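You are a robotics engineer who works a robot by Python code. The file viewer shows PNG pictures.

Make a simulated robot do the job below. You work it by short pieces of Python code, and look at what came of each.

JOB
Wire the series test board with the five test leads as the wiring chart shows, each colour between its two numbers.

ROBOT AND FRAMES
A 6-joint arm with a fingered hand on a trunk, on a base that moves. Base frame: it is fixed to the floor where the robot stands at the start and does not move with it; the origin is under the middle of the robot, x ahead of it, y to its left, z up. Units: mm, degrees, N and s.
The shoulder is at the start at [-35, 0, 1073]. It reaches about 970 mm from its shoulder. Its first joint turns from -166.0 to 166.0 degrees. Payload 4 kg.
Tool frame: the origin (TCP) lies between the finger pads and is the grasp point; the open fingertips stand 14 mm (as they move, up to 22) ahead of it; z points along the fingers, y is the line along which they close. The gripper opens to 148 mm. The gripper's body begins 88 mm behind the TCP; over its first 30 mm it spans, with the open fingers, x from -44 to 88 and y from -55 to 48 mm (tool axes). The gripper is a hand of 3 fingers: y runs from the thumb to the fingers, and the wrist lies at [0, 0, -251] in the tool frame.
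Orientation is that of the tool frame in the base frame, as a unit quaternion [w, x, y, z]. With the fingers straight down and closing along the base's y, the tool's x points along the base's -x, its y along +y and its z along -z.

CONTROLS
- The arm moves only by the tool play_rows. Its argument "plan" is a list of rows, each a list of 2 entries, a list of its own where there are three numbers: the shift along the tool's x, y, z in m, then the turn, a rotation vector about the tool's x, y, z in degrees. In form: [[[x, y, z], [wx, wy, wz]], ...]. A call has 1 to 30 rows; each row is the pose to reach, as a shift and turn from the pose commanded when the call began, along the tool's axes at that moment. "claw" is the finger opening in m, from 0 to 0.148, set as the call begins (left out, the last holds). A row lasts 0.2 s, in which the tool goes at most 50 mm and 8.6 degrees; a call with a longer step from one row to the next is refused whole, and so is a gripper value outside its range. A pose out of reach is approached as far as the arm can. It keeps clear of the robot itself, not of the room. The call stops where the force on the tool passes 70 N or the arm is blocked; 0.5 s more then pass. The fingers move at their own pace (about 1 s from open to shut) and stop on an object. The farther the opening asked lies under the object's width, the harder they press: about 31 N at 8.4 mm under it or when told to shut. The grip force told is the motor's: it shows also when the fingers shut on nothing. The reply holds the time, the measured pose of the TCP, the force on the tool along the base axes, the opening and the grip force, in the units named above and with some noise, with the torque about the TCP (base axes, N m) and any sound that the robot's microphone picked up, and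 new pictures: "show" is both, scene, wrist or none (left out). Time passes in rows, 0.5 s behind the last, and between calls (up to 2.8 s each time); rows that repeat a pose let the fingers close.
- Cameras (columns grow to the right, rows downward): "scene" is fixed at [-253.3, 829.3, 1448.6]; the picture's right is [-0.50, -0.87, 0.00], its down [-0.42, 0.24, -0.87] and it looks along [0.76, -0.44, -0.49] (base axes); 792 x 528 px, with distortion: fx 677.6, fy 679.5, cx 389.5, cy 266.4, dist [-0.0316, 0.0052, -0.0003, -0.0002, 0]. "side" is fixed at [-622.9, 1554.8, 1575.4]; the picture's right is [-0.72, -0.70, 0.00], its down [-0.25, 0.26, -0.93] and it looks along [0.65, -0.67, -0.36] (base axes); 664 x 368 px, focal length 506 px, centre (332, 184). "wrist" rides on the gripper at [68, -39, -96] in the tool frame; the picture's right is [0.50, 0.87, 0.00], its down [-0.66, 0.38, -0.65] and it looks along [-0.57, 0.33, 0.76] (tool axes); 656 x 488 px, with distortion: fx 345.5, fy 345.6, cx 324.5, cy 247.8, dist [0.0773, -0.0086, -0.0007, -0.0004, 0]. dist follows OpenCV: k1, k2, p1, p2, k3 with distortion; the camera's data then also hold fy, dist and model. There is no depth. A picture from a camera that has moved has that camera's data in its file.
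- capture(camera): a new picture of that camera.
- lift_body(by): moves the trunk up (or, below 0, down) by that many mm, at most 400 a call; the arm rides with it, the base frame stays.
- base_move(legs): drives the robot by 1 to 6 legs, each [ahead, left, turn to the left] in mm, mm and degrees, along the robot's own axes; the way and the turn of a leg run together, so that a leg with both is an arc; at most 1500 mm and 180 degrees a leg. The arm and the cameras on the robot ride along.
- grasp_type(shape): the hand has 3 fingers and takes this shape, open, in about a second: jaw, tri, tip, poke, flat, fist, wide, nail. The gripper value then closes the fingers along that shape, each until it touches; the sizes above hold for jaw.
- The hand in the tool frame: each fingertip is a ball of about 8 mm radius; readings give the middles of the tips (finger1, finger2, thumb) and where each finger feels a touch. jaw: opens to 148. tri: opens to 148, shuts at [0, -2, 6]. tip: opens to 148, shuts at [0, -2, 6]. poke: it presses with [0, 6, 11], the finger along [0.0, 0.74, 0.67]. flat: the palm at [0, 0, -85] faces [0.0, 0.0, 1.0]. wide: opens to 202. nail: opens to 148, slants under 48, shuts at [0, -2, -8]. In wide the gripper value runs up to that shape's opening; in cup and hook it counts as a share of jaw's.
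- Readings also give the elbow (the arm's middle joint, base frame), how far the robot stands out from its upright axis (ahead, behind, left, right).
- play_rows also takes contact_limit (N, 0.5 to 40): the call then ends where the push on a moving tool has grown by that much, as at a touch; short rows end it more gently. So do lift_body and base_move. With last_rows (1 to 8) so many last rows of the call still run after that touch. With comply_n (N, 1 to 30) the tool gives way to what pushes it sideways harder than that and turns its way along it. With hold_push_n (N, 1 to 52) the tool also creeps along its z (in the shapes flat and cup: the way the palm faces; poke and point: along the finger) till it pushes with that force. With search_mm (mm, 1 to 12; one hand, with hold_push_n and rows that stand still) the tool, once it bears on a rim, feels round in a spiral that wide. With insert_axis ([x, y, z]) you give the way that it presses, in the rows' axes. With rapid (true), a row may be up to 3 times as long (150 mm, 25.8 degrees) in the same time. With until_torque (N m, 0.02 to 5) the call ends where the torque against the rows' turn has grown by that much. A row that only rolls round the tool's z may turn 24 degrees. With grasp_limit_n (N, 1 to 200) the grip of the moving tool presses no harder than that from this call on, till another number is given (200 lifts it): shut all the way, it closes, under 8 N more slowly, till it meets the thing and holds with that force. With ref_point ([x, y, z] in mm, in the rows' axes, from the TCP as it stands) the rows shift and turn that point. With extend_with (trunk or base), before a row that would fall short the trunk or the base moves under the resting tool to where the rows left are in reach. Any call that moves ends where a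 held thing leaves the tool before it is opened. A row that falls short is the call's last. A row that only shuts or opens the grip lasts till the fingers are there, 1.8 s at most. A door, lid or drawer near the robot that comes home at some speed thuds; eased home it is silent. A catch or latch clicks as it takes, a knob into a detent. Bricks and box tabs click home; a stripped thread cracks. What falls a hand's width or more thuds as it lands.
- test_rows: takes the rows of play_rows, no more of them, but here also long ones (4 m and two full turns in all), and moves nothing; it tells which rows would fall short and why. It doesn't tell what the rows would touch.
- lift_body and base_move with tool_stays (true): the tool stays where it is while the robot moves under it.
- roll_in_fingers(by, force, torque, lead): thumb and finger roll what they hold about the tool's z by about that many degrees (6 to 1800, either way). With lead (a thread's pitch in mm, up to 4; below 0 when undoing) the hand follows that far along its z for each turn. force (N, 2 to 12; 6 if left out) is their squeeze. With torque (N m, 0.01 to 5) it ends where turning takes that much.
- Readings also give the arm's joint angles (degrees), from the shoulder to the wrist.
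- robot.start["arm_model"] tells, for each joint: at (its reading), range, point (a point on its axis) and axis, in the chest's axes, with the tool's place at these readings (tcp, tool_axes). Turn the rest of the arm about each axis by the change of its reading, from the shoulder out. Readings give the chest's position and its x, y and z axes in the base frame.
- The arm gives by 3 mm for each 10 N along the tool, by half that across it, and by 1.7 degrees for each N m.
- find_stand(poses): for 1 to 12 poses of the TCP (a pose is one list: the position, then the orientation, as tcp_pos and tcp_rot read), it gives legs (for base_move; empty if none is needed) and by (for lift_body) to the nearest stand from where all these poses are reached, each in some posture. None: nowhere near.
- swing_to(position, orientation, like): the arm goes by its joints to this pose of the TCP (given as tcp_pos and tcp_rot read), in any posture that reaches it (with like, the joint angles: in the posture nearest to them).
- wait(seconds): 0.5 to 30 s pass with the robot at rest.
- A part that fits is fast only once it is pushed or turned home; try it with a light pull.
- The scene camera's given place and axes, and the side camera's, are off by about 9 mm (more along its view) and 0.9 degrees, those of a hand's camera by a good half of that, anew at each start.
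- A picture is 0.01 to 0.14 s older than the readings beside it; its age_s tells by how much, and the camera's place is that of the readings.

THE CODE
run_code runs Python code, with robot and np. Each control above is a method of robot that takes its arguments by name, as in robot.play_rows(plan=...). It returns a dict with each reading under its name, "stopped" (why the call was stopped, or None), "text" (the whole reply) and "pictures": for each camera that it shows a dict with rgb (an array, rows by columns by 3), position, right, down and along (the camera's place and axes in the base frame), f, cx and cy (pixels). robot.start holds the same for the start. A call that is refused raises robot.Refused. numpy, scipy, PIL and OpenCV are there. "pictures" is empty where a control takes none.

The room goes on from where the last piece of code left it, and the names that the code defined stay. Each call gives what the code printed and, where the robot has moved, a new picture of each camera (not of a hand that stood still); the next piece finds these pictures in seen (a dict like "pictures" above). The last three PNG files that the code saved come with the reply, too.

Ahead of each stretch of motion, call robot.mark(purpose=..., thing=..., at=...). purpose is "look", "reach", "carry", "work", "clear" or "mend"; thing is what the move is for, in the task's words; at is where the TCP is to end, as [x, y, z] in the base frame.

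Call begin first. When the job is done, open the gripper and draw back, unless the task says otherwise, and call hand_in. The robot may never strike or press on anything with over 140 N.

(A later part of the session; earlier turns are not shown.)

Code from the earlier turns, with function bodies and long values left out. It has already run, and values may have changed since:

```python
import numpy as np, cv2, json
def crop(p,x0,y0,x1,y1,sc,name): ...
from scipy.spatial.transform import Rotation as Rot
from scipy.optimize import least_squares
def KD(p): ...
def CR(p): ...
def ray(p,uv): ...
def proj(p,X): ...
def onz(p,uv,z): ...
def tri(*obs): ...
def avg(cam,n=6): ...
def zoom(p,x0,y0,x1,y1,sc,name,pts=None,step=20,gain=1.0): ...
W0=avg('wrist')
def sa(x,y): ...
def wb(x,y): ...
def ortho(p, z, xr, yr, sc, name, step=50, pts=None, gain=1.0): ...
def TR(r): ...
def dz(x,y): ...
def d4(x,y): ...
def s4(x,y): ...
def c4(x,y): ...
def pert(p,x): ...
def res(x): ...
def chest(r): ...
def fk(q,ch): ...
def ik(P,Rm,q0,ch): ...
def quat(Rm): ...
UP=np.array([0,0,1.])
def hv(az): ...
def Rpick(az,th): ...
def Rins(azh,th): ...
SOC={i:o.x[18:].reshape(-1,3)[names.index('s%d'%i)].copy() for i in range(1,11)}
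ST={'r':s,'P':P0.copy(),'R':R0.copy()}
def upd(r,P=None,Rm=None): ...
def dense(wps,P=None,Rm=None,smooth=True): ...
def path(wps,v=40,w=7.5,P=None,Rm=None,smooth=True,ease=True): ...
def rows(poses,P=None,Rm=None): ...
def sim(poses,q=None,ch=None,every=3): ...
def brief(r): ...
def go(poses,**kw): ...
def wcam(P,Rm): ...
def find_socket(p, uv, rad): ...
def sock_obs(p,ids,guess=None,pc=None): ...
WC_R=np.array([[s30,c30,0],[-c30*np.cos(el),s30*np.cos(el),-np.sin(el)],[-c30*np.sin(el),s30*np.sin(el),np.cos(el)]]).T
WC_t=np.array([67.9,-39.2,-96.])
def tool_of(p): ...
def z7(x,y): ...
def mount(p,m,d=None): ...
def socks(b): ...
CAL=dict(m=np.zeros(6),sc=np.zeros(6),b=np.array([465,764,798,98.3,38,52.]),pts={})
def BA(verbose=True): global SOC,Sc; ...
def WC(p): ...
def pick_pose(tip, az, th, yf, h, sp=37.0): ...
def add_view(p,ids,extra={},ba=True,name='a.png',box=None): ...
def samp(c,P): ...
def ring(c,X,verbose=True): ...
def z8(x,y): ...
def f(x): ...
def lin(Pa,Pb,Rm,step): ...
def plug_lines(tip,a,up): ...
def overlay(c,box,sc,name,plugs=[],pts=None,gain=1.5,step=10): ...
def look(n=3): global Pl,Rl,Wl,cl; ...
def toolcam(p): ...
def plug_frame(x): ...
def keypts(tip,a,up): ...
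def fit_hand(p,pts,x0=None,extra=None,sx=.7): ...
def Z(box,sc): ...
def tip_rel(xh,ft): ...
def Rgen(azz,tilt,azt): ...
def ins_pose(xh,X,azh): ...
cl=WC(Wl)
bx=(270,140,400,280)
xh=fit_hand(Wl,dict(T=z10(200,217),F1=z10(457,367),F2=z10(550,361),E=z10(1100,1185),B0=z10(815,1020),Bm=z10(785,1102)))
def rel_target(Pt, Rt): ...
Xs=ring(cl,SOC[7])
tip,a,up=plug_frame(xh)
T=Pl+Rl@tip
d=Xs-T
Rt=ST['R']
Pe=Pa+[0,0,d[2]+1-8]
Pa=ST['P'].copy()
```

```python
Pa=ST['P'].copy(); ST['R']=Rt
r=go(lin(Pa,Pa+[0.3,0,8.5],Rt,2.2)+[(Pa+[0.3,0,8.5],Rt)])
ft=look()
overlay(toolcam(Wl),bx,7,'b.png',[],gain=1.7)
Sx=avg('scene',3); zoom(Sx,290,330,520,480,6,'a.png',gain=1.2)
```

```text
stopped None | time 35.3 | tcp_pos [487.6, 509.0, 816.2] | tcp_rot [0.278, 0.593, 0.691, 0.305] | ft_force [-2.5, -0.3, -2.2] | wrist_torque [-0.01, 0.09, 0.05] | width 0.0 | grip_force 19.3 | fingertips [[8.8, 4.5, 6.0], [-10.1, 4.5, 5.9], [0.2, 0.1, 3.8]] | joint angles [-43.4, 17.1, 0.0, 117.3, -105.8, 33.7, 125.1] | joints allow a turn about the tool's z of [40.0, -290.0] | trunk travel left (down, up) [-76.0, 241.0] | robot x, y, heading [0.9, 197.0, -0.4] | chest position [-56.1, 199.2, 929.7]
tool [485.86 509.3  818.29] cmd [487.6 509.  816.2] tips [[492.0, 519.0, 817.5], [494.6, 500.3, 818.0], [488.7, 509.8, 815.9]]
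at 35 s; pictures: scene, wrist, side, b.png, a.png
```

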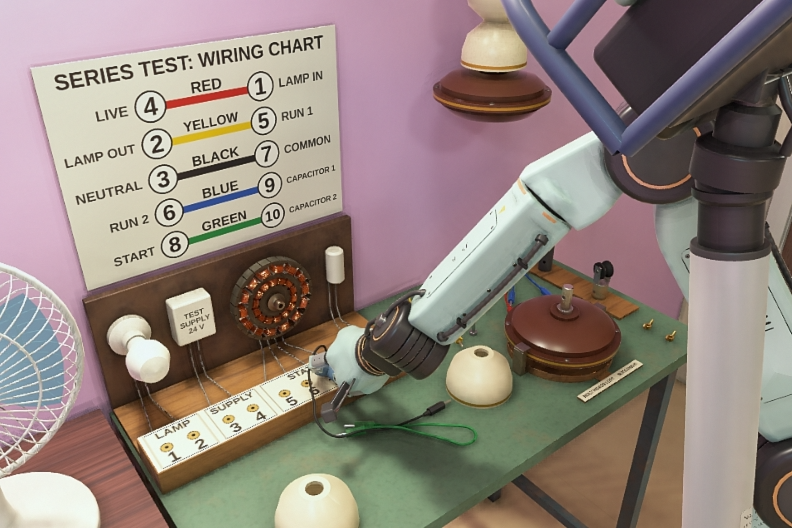

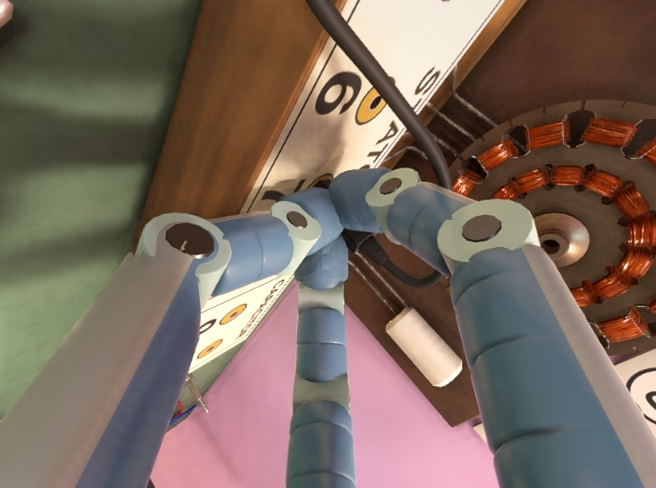

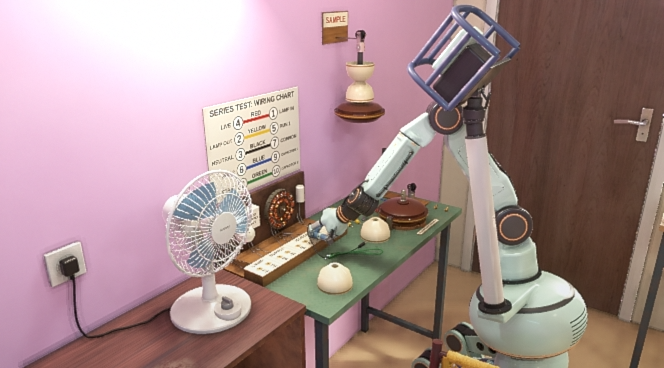

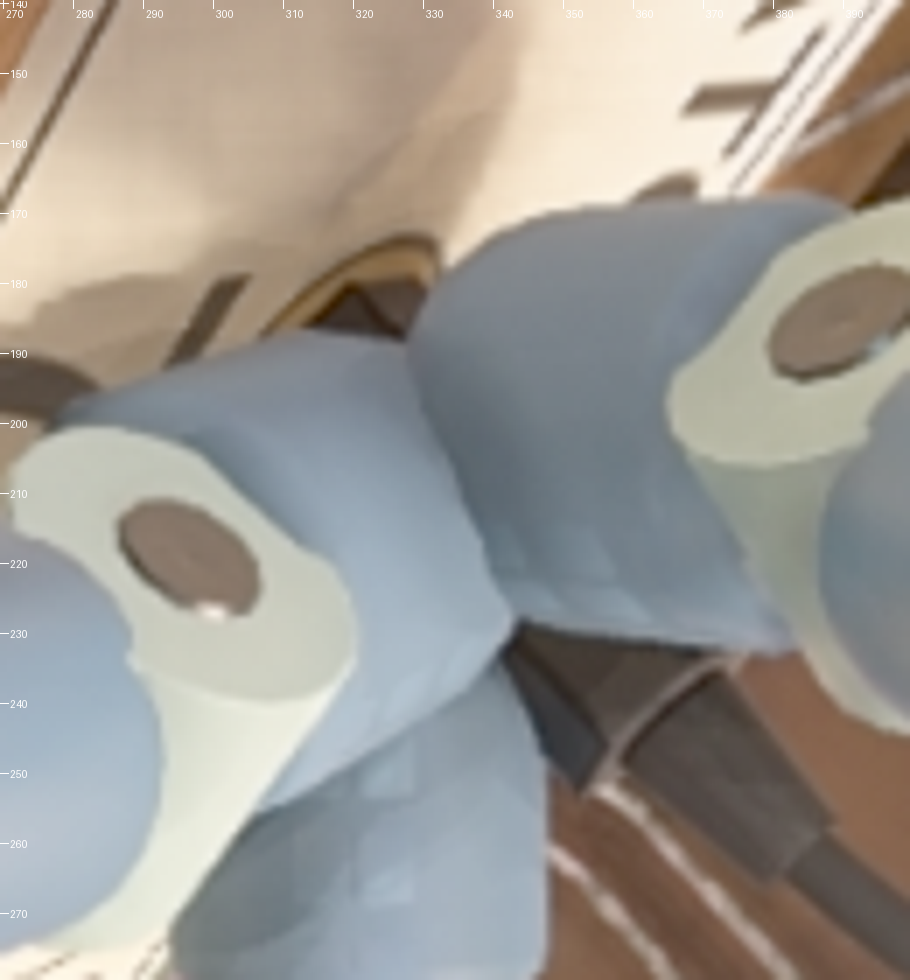

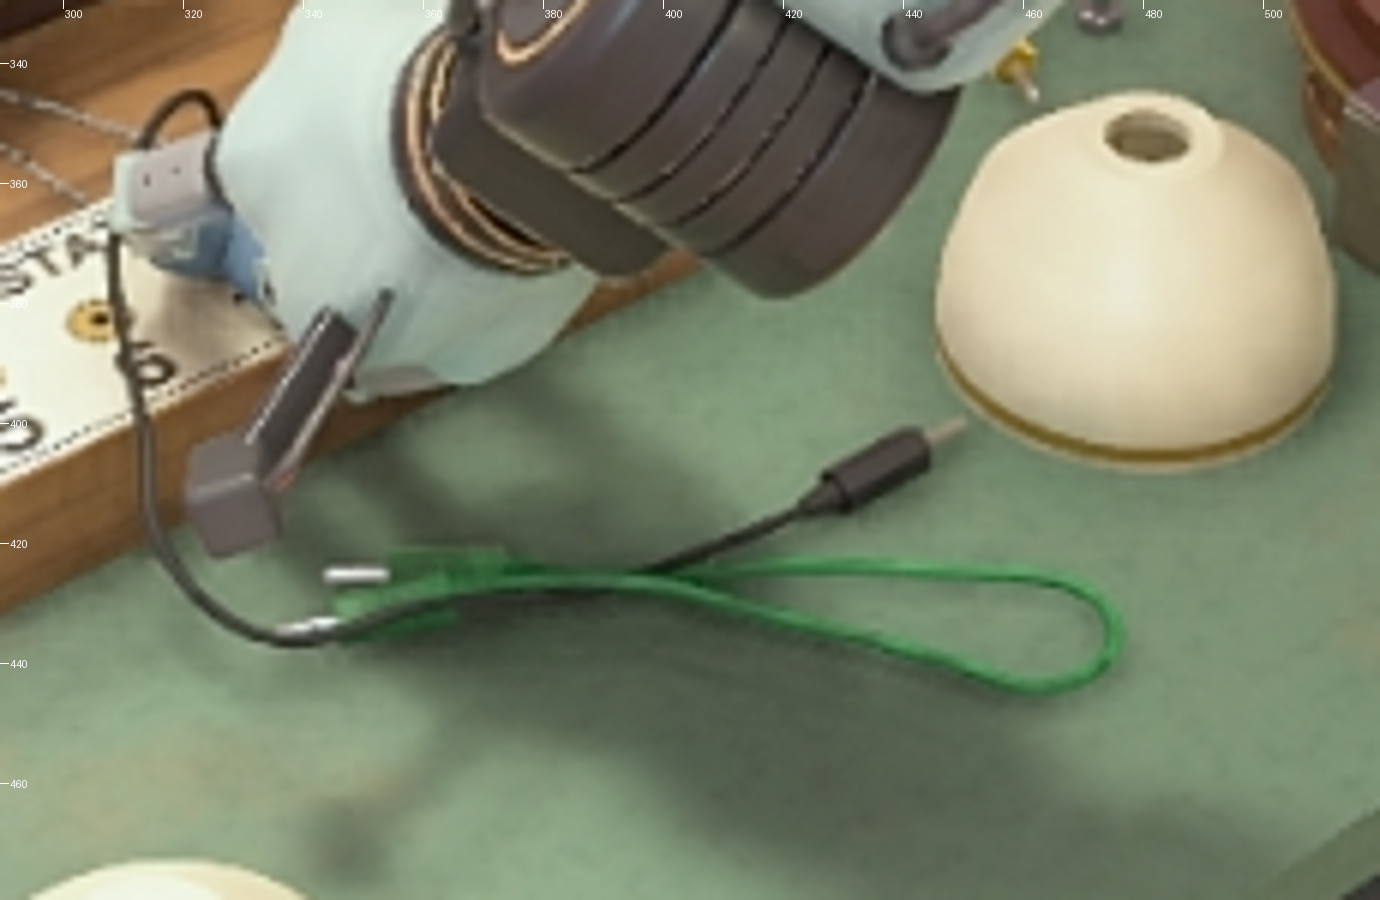

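```python
def SC(p): return pert(p,CAL['sc'])
ZP=766.4
z=Z((290,330),6); t=onz(SC(Sx),z(964,424),ZP); e=onz(SC(Sx),z(800,512),ZP); az=np.degrees(np.arctan2(*(t-e)[[1,0]])); print(t,e,az,np.linalg.norm(t-e))
Pg,Rg=pick_pose(t,az,55,9.3,8,sp=37); Pp=Pg-Rg[:,2]*38+[0,0,6]
def wcam(P,Rm):
    q=dict(W0); q['position']=P+Rm@WC_t; q['right'],q['down'],q['along']=(Rm@WC_R).T; return mount(q,CAL['m'])
print(proj(wcam(Pp,Rg),[t,e]))
ST['P']=Pl+[0,0,1]; ST['R']=Rl
N=hv(8)
def release_rows():
    P=ST['P'];Rm=ST['R']; h=-(Rm[:,2]*[1,1,0]); h/=np.linalg.norm(h)
    return [(P+h*a+UP*b,Rm) for a,b in[(0.8,-.5),(1.6,0.5),(3.5,3),(8,7),(16,14)]]
rr=release_rows()
ps=rr+path([(rr[-1][0]-N*30+UP*30,Rgen(0,35,-165)),([400,460,860],Rgen(-45,35,-115)),(Pp,Rg)],v=25,w=7.5,P=rr[-1][0],Rm=rr[-1][1])[1:]
sim(ps,every=2); print(len(ps)); print(robot.test_rows(plan=rows(ps))['text'])
```

```text
[388.23 361.33 766.4 ] [380.91 414.72 766.4 ] -82.191568596508 53.88466496961641
[[313.73 126.54]
 [372.56 199.7 ]]
0 [485. 509. 819.] [ -44.   17.  118. -106.   34.  125.] dq0 el [ 153.  298. 1238.] wr [298. 487. 984.] 
2 [482. 509. 822.] [ -44.   16.  118. -105.   34.  125.] dq0 el [ 151.  296. 1240.] wr [295. 486. 987.] 
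4 [470. 507. 833.] [ -45.   14.  120. -103.   35.  123.] dq1 el [ 140.  289. 1248.] wr [283. 485. 998.] 
5 [456. 505. 848.] [-46.  11. 116. -81.  34.  99.] dq25 el [ 129.  278. 1256.] wr [ 288.  492. 1034.] 
6 [443. 503. 860.] [-47.  10. 113. -64.  37.  79.] dq20 el [ 123.  273. 1260.] wr [ 295.  501. 1061.] 
8 [432. 494. 863.] [-48.  10. 109. -54.  45.  57.] dq10 el [ 124.  276. 1259.] wr [ 302.  512. 1076.] 
10 [422. 484. 862.] [-49.  12. 107. -50.  52.  41.] dq7 el [ 127.  284. 1255.] wr [ 305.  526. 1080.] 
12 [413. 474. 861.] [-50.  14. 105. -49.  59.  28.] dq6 el [ 132.  294. 1251.] wr [ 305.  541. 1077.] 
14 [404. 464. 859.] [-51.  16. 103. -49.  65.  17.] dq6 el [ 137.  306. 1245.] wr [ 303.  556. 1070.] 
16 [396. 455. 851.] [-51.  19. 100. -47.  72.   4.] dq6 el [ 148.  325. 1232.] wr [ 312.  575. 1054.] 
18 [391. 446. 837.] [-51.  25.  95. -45.  80.  -8.] dq6 el [ 165.  348. 1210.] wr [ 330.  595. 1029.] 
20 [385. 437. 822.] [-50.  31.  91. -44.  88. -18.] dq5 el [ 181.  372. 1184.] wr [343. 615. 995.] 
22 [380. 430. 810.] [-50.  36.  87. -45.  94. -27.] dq4 el [ 194.  392. 1159.] wr [350. 629. 959.] 
23 [379. 428. 807.] [-50.  37.  87. -45.  95. -28.] dq2 el [ 196.  396. 1154.] wr [351. 632. 951.] 
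24
every row is in reach
fingertips at the last pose, as now bent (base frame): [[373.0, 425.0, 797.0], [392.0, 428.0, 797.0], [382.0, 425.0, 803.0]]
at 35 s; pictures: scene, wrist, side
```

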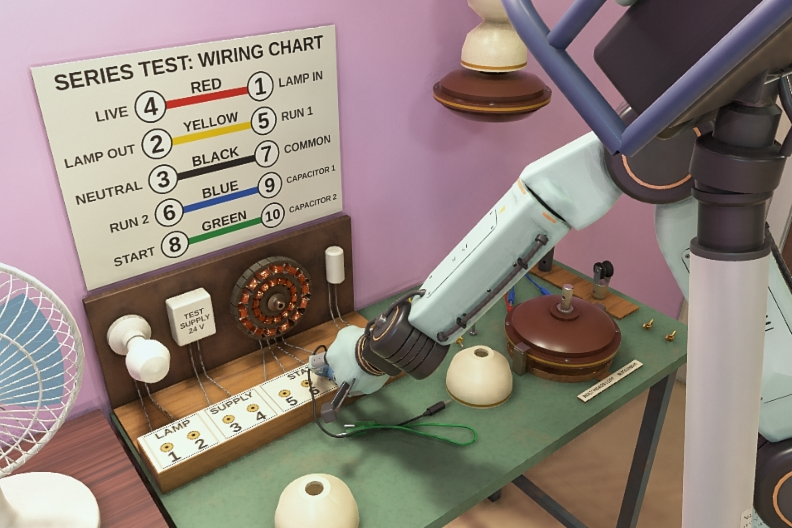

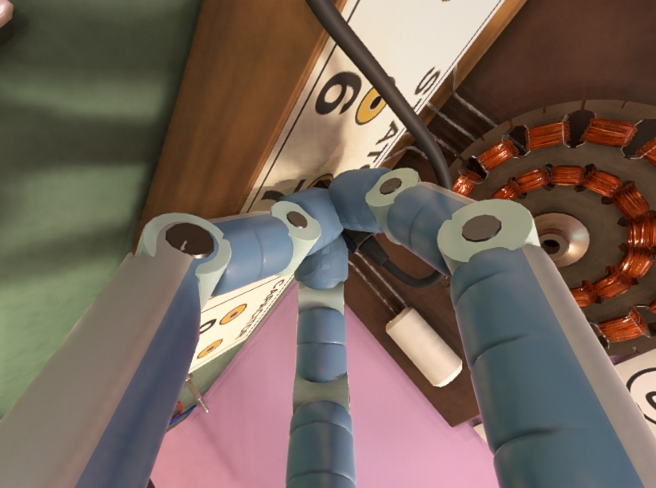

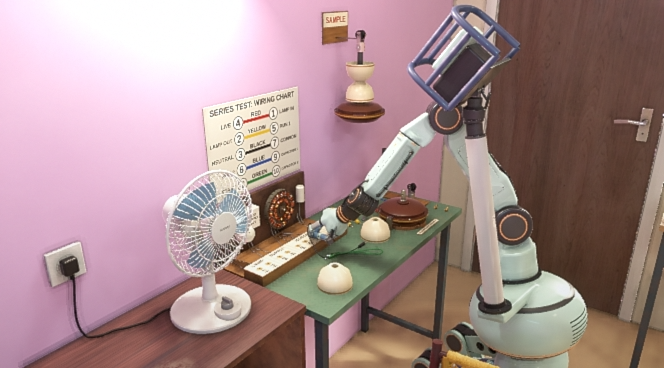

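```python
robot.mark(purpose='clear',thing='black plug in socket 7',at=rr[-1][0].tolist())
r=go(rr,claw=0.014)
ft=look(); zoom(Wl,220,60,460,300,4,'b.png',gain=1.5)
Sx=avg('scene',3); zoom(Sx,290,330,520,480,5,'a.png',gain=1.2)
```

```text
stopped None | time 37.4 | tcp_pos [472.8, 507.9, 830.4] | tcp_rot [0.279, 0.593, 0.691, 0.305] | ft_force [0.3, -0.6, -0.5] | wrist_torque [0.0, -0.01, 0.02] | width 14.2 | grip_force 0.1 | fingertips [[13.6, 6.6, 6.1], [-13.4, 7.6, 5.4], [0.6, -22.9, 8.6]] | joint angles [-45.0, 14.4, 0.0, 119.4, -103.6, 34.8, 123.8] | joints allow a turn about the tool's z of [50.0, -290.0] | trunk travel left (down, up) [-76.0, 241.0] | robot x, y, heading [0.8, 197.0, -0.4] | chest position [-56.0, 199.1, 929.7]
tool [471.14 507.74 828.7 ] cmd [472.8 507.9 830.4] tips [[478.1, 522.5, 829.4], [482.0, 495.8, 831.2], [462.6, 506.7, 805.8]]
at 37 s; pictures: scene, wrist, side, b.png, a.png
```

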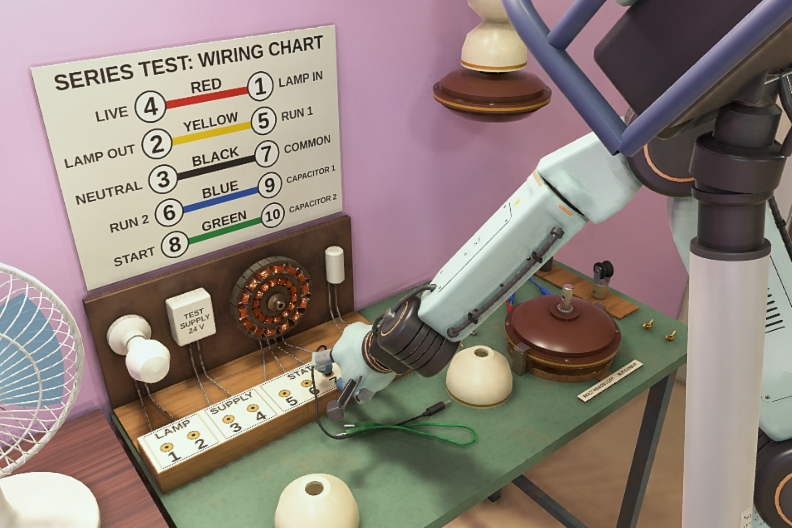

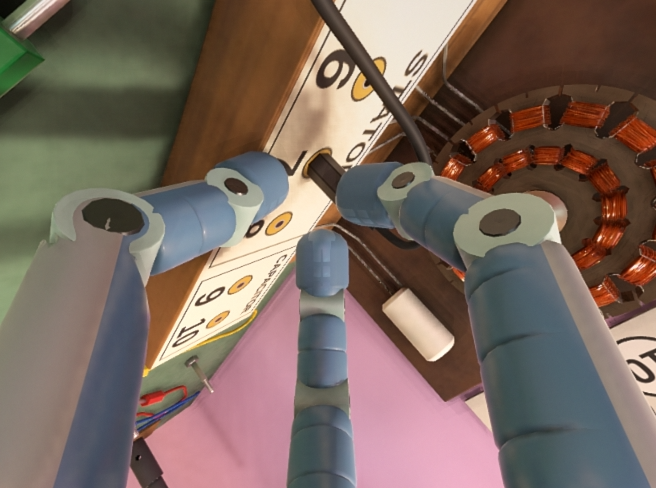

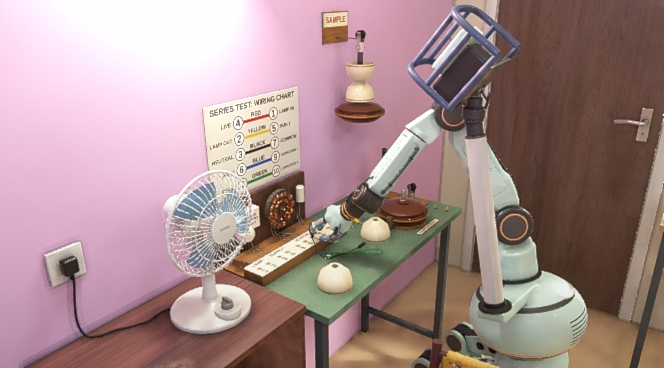

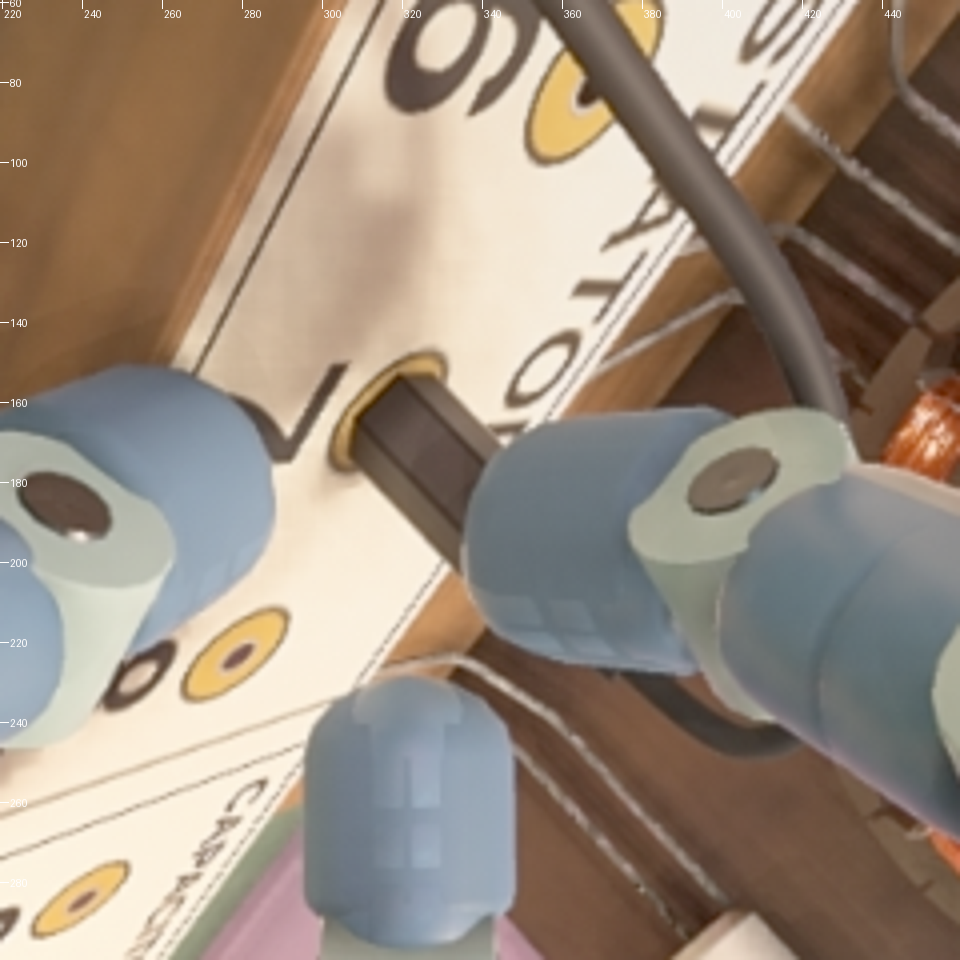

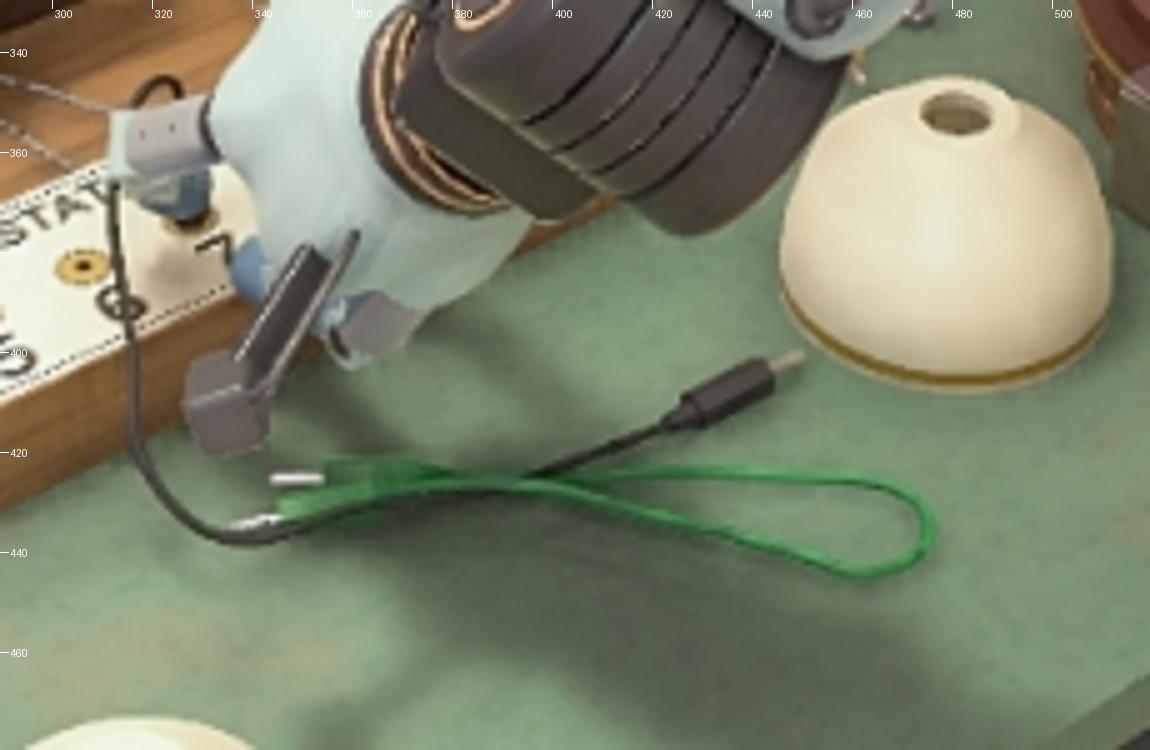

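```python
ST['P'],ST['R']=Pl.copy(),Rl
ps=path([(Pl-N*28+UP*34,Rgen(0,35,-165)),([400,460,860],Rgen(-45,35,-115)),(Pp,Rg)],v=25,w=7.5)
robot.mark(purpose='reach',thing='black test lead, second plug',at=Pp.tolist())
r=go(ps,claw=0.024)
ft=look(); bx=(260,90,440,270); overlay(cl,bx,7,'b.png',[(t,hv(az),UP)],gain=1.7)
```

```text
stopped None | time 41.8 | tcp_pos [380.6, 429.2, 809.4] | tcp_rot [0.031, -0.061, 0.884, -0.463] | ft_force [-0.2, 0.0, -0.9] | wrist_torque [0.0, -0.01, 0.01] | width 24.5 | grip_force 0.2 | fingertips [[18.3, 9.1, 6.0], [-17.0, 10.4, 5.7], [-0.7, -20.6, 6.3]] | joint angles [-50.2, 37.1, 0.0, 86.4, -45.1, 95.7, -28.9] | joints allow a turn about the tool's z of [200.0, -140.0] | trunk travel left (down, up) [-76.0, 241.0] | robot x, y, heading [0.9, 197.0, -0.4] | chest position [-56.0, 199.1, 929.7]
tool [380.33 428.33 809.08] cmd [379.04 428.42 807.46] tips [[362.2, 426.1, 798.2], [397.0, 431.9, 797.3], [383.4, 411.6, 822.4]]
at 42 s; pictures: scene, wrist, side, b.png
```

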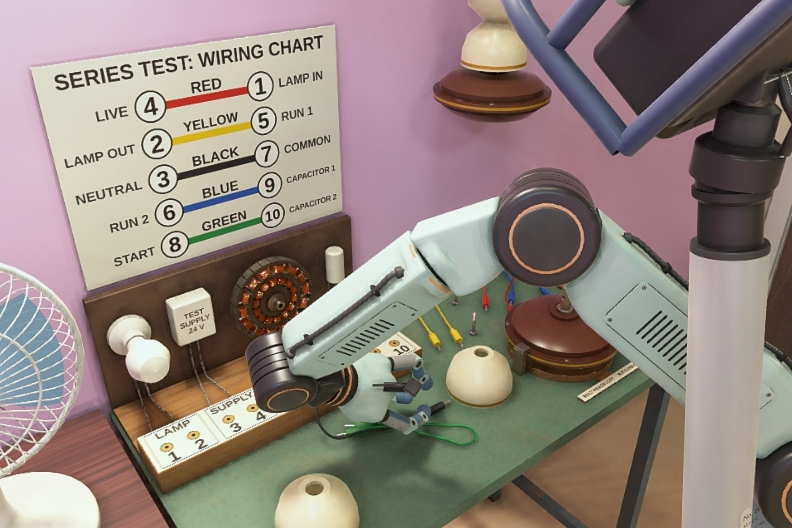

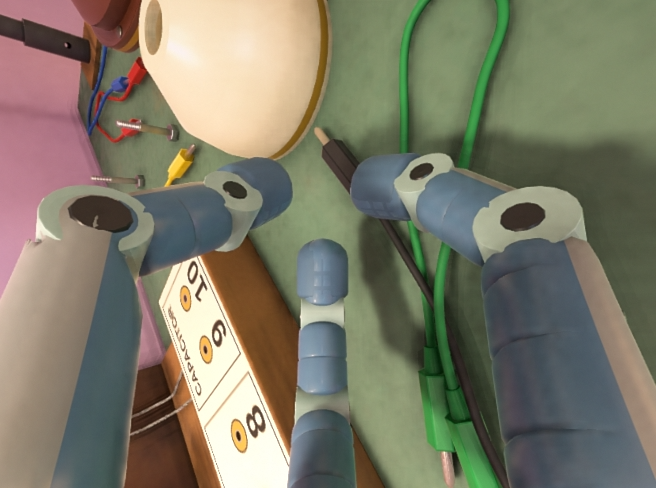

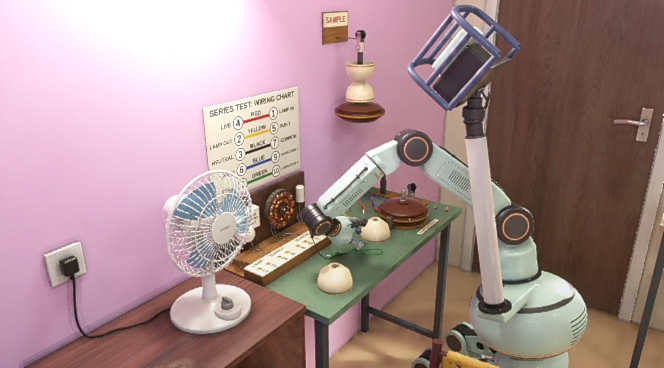

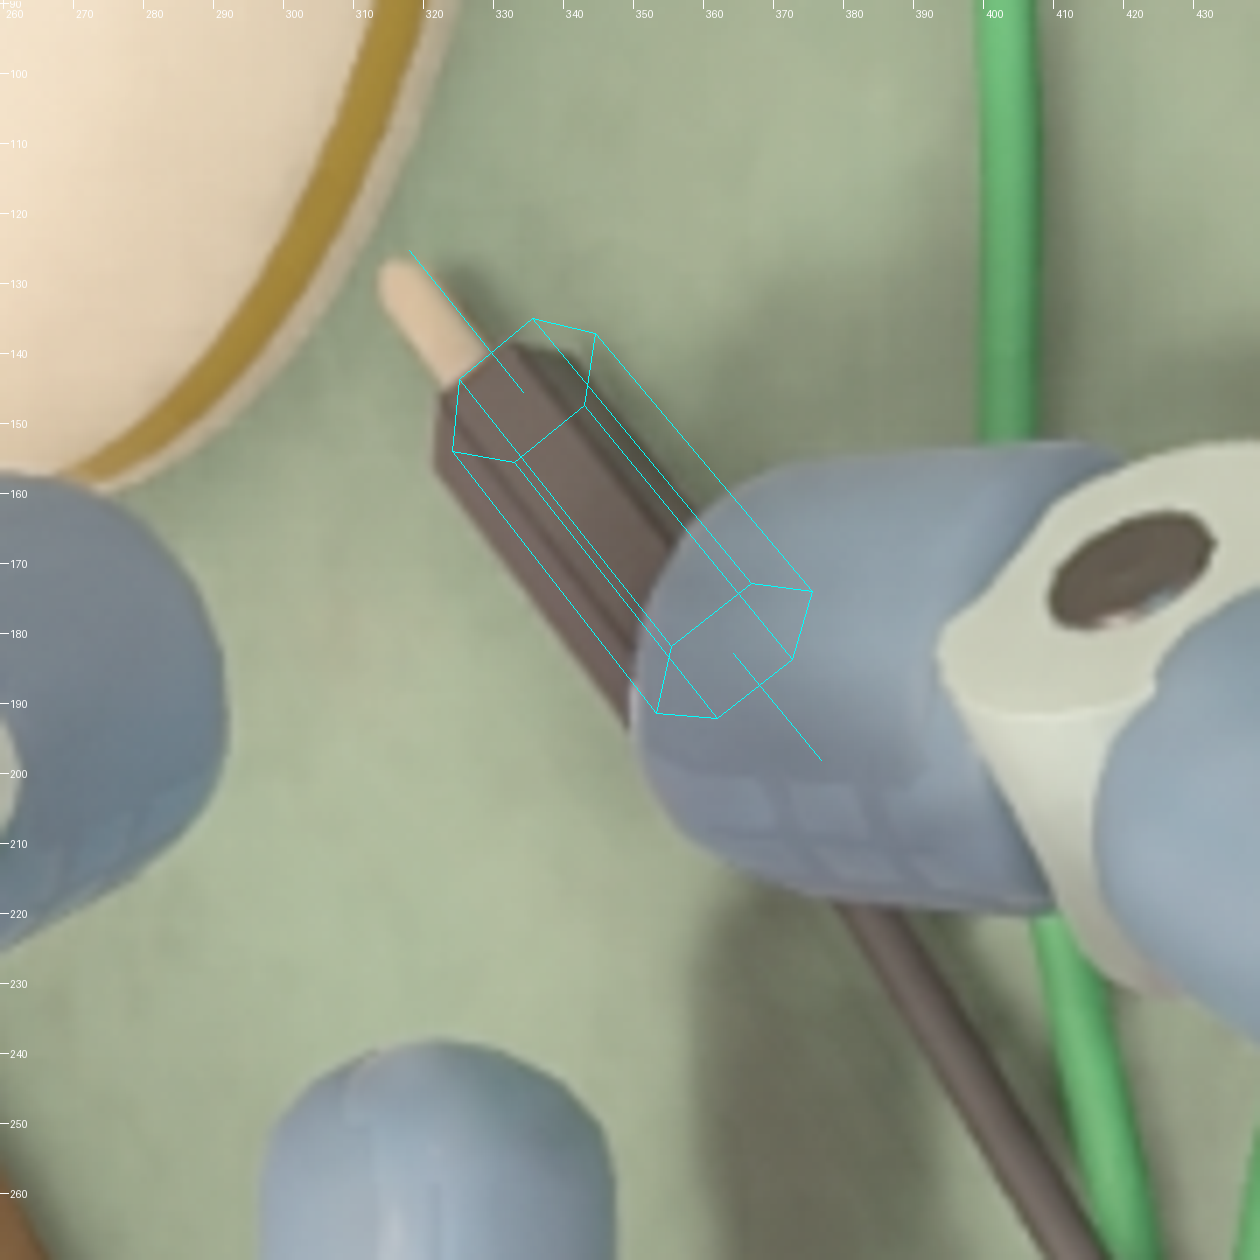

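```python
ZP=766.7; ZT=761.0
def fit_table(c,pts,t0,az0,lines={},freez=.4):
    def fr(x):
        a=hv(x[3]); up=Rot.from_rotvec(np.radians(x[4])*a).apply(UP); return x[:3].copy(),a,up
    def f(x):
        K=keypts(*fr(x)); r=[]
        for k,uv in pts.items(): r+=list((proj(c,K[k])-uv)/.6)
        for (k1,k2),uv in lines.items():
            A,B=proj(c,[K[k1],K[k2]]); d=(B-A)/np.linalg.norm(B-A); r.append((d[0]*(uv[1]-A[1])-d[1]*(uv[0]-A[0]))/.6)
        return np.r_[r,(x[2]-ZP)/freez,(x[3]-az0)/3,x[4]/10]
    o=least_squares(f,np.r_[t0[:2],ZP,az0,0]); print('table fit',o.x,'res',o.fun.round(1)); return o.x,fr(o.x)
z=Z(bx,7)
xt,pl=fit_table(cl,dict(T=z(404,287),F0=z(441,393),F1=z(516,342),Fm=z(434,465)),t,az,{('Fm','Bm'):z(628,730),('F1','B1'):z(672,540)})
def approach(xt,th=55,sp=37.5,yf=10.):
    Pg,Rg=pick_pose(xt[:2],xt[3],th,yf,8,sp=sp); return rel_target(Pg,Rg)
Pg,Rg=approach(xt)
ps=path([(Pg-Rg[:,2]*12+UP*6,Rg),(Pg+UP*2.5,Rg)],v=9)
r=go(ps)
r=go(lin(ST['P'],Pg-UP*2,Rg,0.7),contact_limit=2)
ft=look(); bx=(260,130,440,290); overlay(cl,bx,7,'b.png',[pl],pts=ft,gain=1.7)
```

```text
table fit [390.12 361.19 766.62 -82.89   2.71] res [-0.  -0.7  0.2  0.9  0.1 -0.6 -0.7  0.7 -0.2  0.6 -0.2 -0.2  0.3]
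stopped None | time 43.6 | tcp_pos [385.2, 397.7, 783.9] | tcp_rot [0.028, -0.054, 0.885, -0.462] | ft_force [0.7, -0.6, -0.1] | wrist_torque [0.0, 0.04, -0.02] | width 24.5 | grip_force 0.0 | fingertips [[18.3, 9.1, 6.0], [-17.0, 10.4, 5.7], [-0.7, -20.6, 6.3]] | joint angles [-47.0, 37.1, 0.0, 90.9, -46.1, 91.1, -26.8] | joints allow a turn about the tool's z of [200.0, -140.0] | trunk travel left (down, up) [-76.0, 241.0] | robot x, y, heading [0.9, 197.0, -0.4] | chest position [-56.0, 199.1, 929.7]
stopped stopped in row 7: the force on the tool changed by as much as was asked; the commanded pose now lies on the row's line, as far along as the tool got | time 45.6 | tcp_pos [386.1, 396.6, 780.6] | tcp_rot [0.027, -0.054, 0.885, -0.462] | ft_force [-1.1, 0.1, 0.4] | wrist_torque [0.0, 0.01, 0.06] | width 24.5 | grip_force 0.1 | fingertips [[17.2, 8.8, 5.9], [-17.0, 10.4, 5.7], [-0.7, -20.6, 6.3]] | joint angles [-46.9, 37.5, 0.0, 90.8, -46.1, 90.8, -26.7] | joints allow a turn about the tool's z of [190.0, -140.0] | trunk travel left (down, up) [-76.0, 241.0] | robot x, y, heading [0.9, 197.0, -0.4] | chest position [-56.1, 199.1, 929.7] | stopped in row 7 the force on the tool changed by as much as was asked; the commanded pose now lies on the row's line, as far along as the tool got
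tool [384.57 396.75 779.47] cmd [386.1 396.6 780.6] tips [[367.5, 394.9, 768.9], [401.3, 400.0, 767.6], [387.3, 380.0, 792.8]]
at 46 s; pictures: scene, wrist, side, b.png
```

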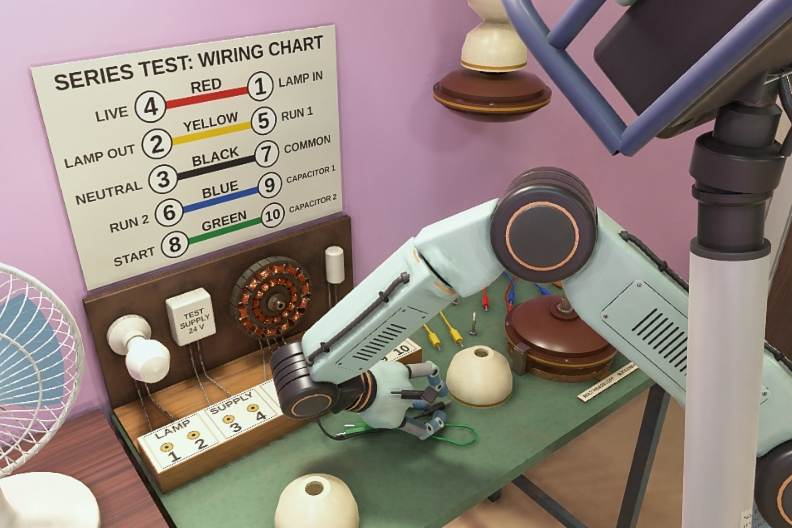

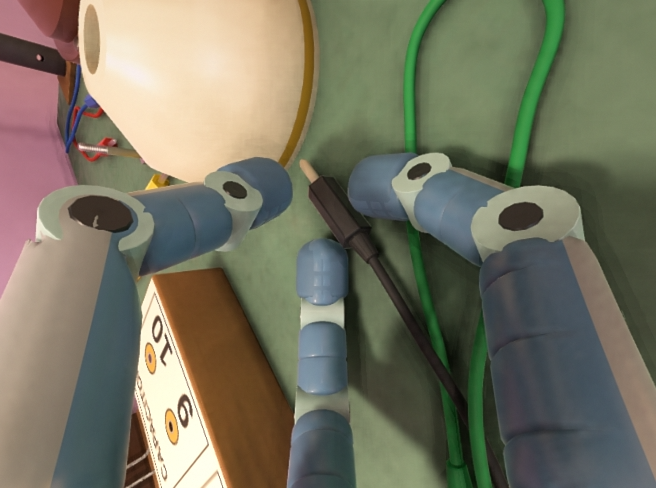

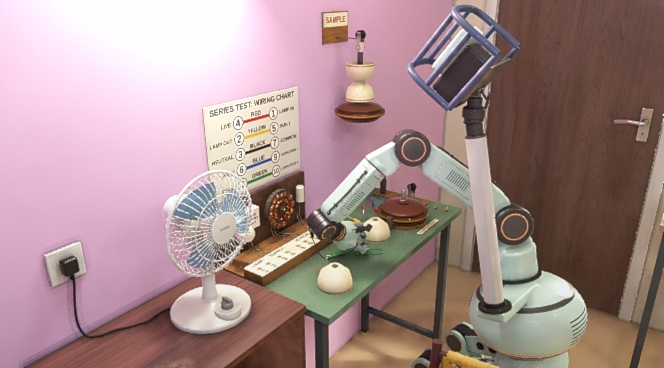

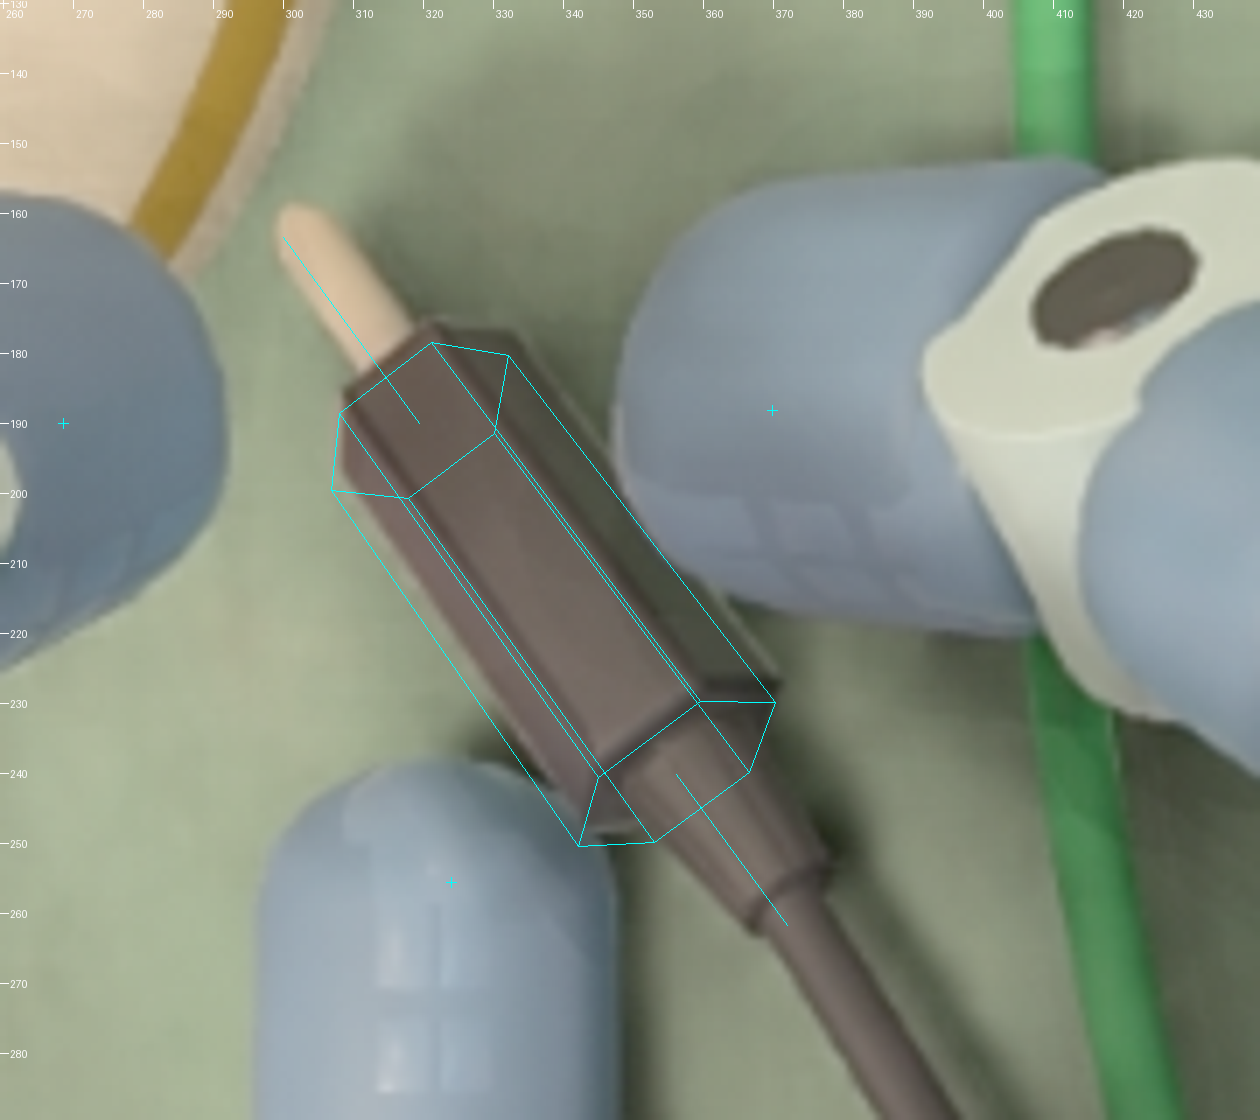

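```python
def close_lift(Rg,dz=2.4,lift=22,lim=20):
    Pb=ST['P'].copy(); ST['R']=Rg; Pc=Pb-UP*dz
    r=go(lin(Pb,Pc,Rg,0.6)+[(Pc,Rg)]*3,claw=0.0,grasp_limit_n=lim)
    if lift:
        r=go(lin(ST['P'],ST['P']+UP*lift,Rg,5.5))
    return r
r=close_lift(Rg,lift=0)
robot.mark(purpose='carry',thing='black test lead, plug to socket 3',at=(ST['P']+UP*22).tolist())
r=go(lin(ST['P'],ST['P']+UP*22,Rg,5.5))
ft=look(); HB=(270,140,400,280); zoom(Wl,*HB,8,'b.png',gain=1.9,step=10)
```

```text
stopped None | time 48.3 | tcp_pos [386.5, 397.5, 778.9] | tcp_rot [0.028, -0.054, 0.885, -0.462] | ft_force [1.1, 0.5, 1.2] | mean force [-0.28, 0.07, 0.04] | wrist_torque [0.0, 0.03, 0.0] | width 4.7 | grip_force 19.4 | fingertips [[9.5, 2.5, 4.8], [-9.3, 2.4, 3.7], [0.4, -2.7, 3.1]] | joint angles [-46.9, 37.7, 0.0, 90.8, -46.2, 90.6, -26.5] | joints allow a turn about the tool's z of [190.0, -140.0] | trunk travel left (down, up) [-76.0, 241.0] | robot x, y, heading [0.9, 197.0, -0.4] | chest position [-56.0, 199.1, 929.7]
stopped stopped in row 3: the held thing left the tool; the commanded pose is now the measured one | time 49.6 | tcp_pos [386.0, 397.1, 786.1] | tcp_rot [0.028, -0.054, 0.885, -0.462] | ft_force [0.0, 0.1, 0.0] | wrist_torque [-0.01, 0.01, -0.01] | width 1.8 | grip_force 20.4 | fingertips [[6.3, 5.1, 3.7], [-5.7, 4.9, 3.8], [0.2, -2.4, 4.6]] | joint angles [-47.0, 36.9, 0.0, 90.8, -46.1, 91.3, -27.0] | joints allow a turn about the tool's z of [200.0, -140.0] | trunk travel left (down, up) [-76.0, 241.0] | robot x, y, heading [0.9, 197.0, -0.4] | chest position [-56.1, 199.1, 929.7] | stopped in row 3 the held thing left the tool; the commanded pose is now the measured one
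tool [385.   397.5  786.45] cmd [386.  397.1 786.1] tips [[378.8, 396.6, 780.2], [390.7, 397.9, 780.3], [385.4, 392.4, 785.8]]
at 50 s; pictures: scene, wrist, side, b.png
```

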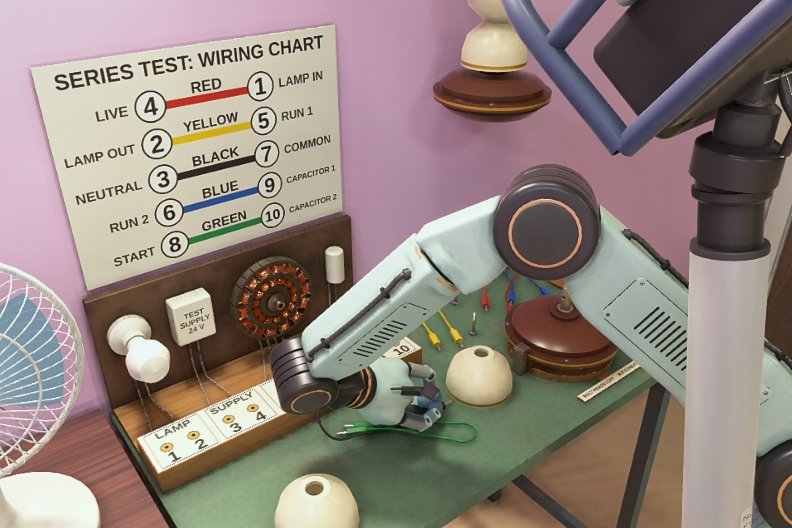

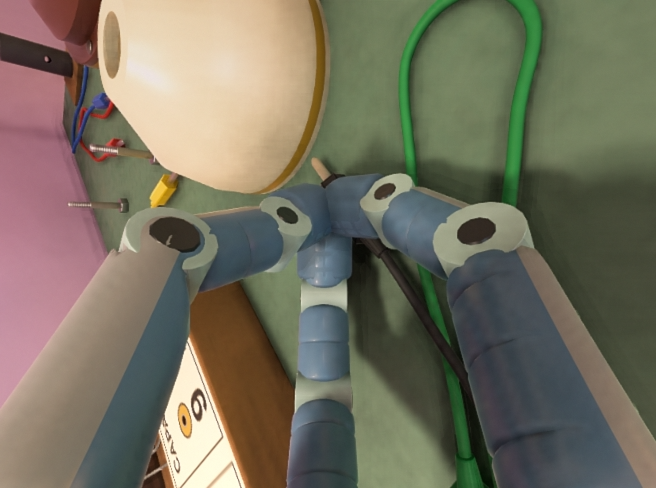

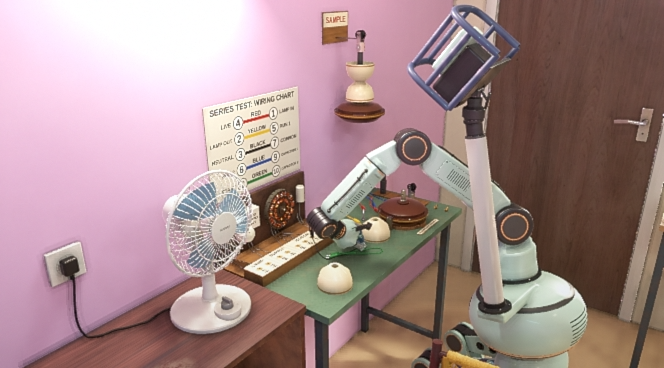

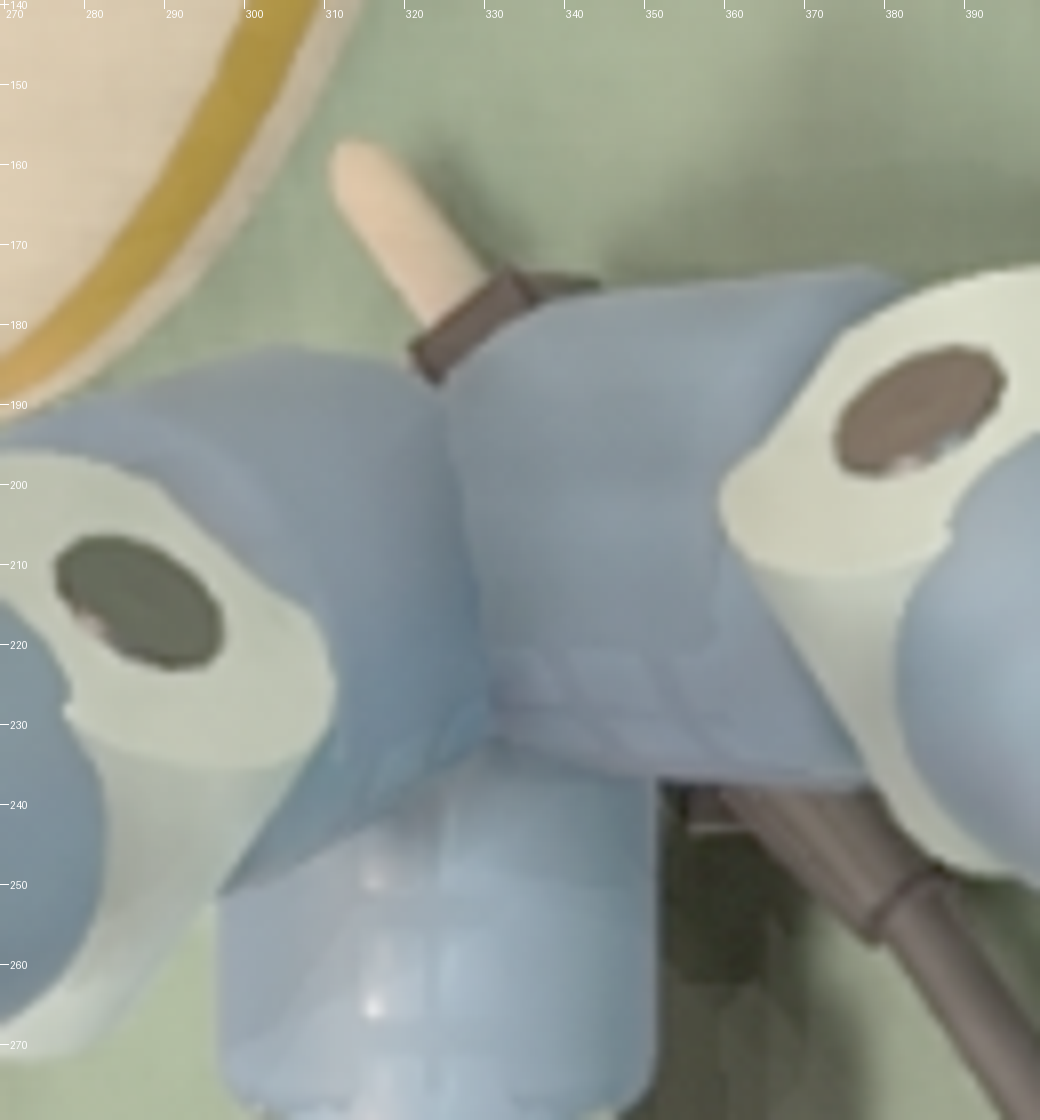

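```python
z=Z(HB,8)
xt,pl=fit_table(cl,dict(T=z(364,176),F0=z(409,347),F1=z(511,268),E=z(912,906)),t,az)
ST['P'],ST['R']=Pl.copy(),Rl
Pg,Rg=approach(xt,sp=37,yf=9.3)
robot.mark(purpose='mend',thing='black test lead, second plug',at=Pg.tolist())
r=go([(ST['P']+UP*1,Rg)]*2+lin(ST['P'],Pg+UP*2.5,Rg,2),claw=0.021)
r=go(lin(ST['P'],Pg-UP*3,Rg,0.7),contact_limit=4)
ft=look(); bx=(260,130,440,290); overlay(cl,bx,7,'b.png',[pl],pts=ft,gain=1.7)
```

```text
table fit [388.81 359.79 766.57 -83.15   0.68] res [-0.8 -0.4  0.3  0.2  0.  -0.   0.3  0.2 -0.3 -0.3  0.1]
stopped None | time 50.9 | tcp_pos [384.8, 394.8, 783.4] | tcp_rot [0.028, -0.054, 0.885, -0.462] | ft_force [0.2, 0.2, -1.3] | wrist_torque [-0.04, 0.03, 0.02] | width 19.7 | grip_force 0.1 | fingertips [[15.9, 8.7, 6.6], [-15.8, 8.7, 5.3], [0.2, -18.4, 5.5]] | joint angles [-46.9, 37.0, 0.0, 91.3, -46.2, 90.8, -26.6] | joints allow a turn about the tool's z of [190.0, -140.0] | trunk travel left (down, up) [-76.0, 241.0] | robot x, y, heading [0.9, 197.0, -0.4] | chest position [-56.0, 199.1, 929.7]
stopped stopped in row 8: the force on the tool changed by as much as was asked; the commanded pose now lies on the row's line, as far along as the tool got | time 53.2 | tcp_pos [385.5, 395.6, 779.0] | tcp_rot [0.028, -0.054, 0.885, -0.462] | ft_force [1.6, -1.1, 2.0] | wrist_torque [0.03, 0.04, -0.06] | width 21.4 | grip_force 0.1 | fingertips [[15.3, 8.1, 5.2], [-15.8, 8.7, 5.3], [0.2, -18.4, 5.5]] | touch [None, [-18.3, 15.8, 11.1], None] | joint angles [-46.9, 37.5, 0.0, 91.2, -46.1, 90.6, -26.4] | joints allow a turn about the tool's z of [190.0, -140.0] | trunk travel left (down, up) [-76.0, 241.0] | robot x, y, heading [0.9, 197.0, -0.4] | chest position [-56.1, 199.0, 929.7] | stopped in row 8 the force on the tool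 changed by as much as was asked; the commanded pose now lies on the row's line, as far along as the tool got
tool [384.02 397.48 779.12] cmd [385.5 395.6 779. ] tips [[368.8, 396.0, 769.5], [399.6, 400.0, 769.0], [385.6, 382.5, 791.1]]
at 53 s; pictures: scene, wrist, side, b.png
```

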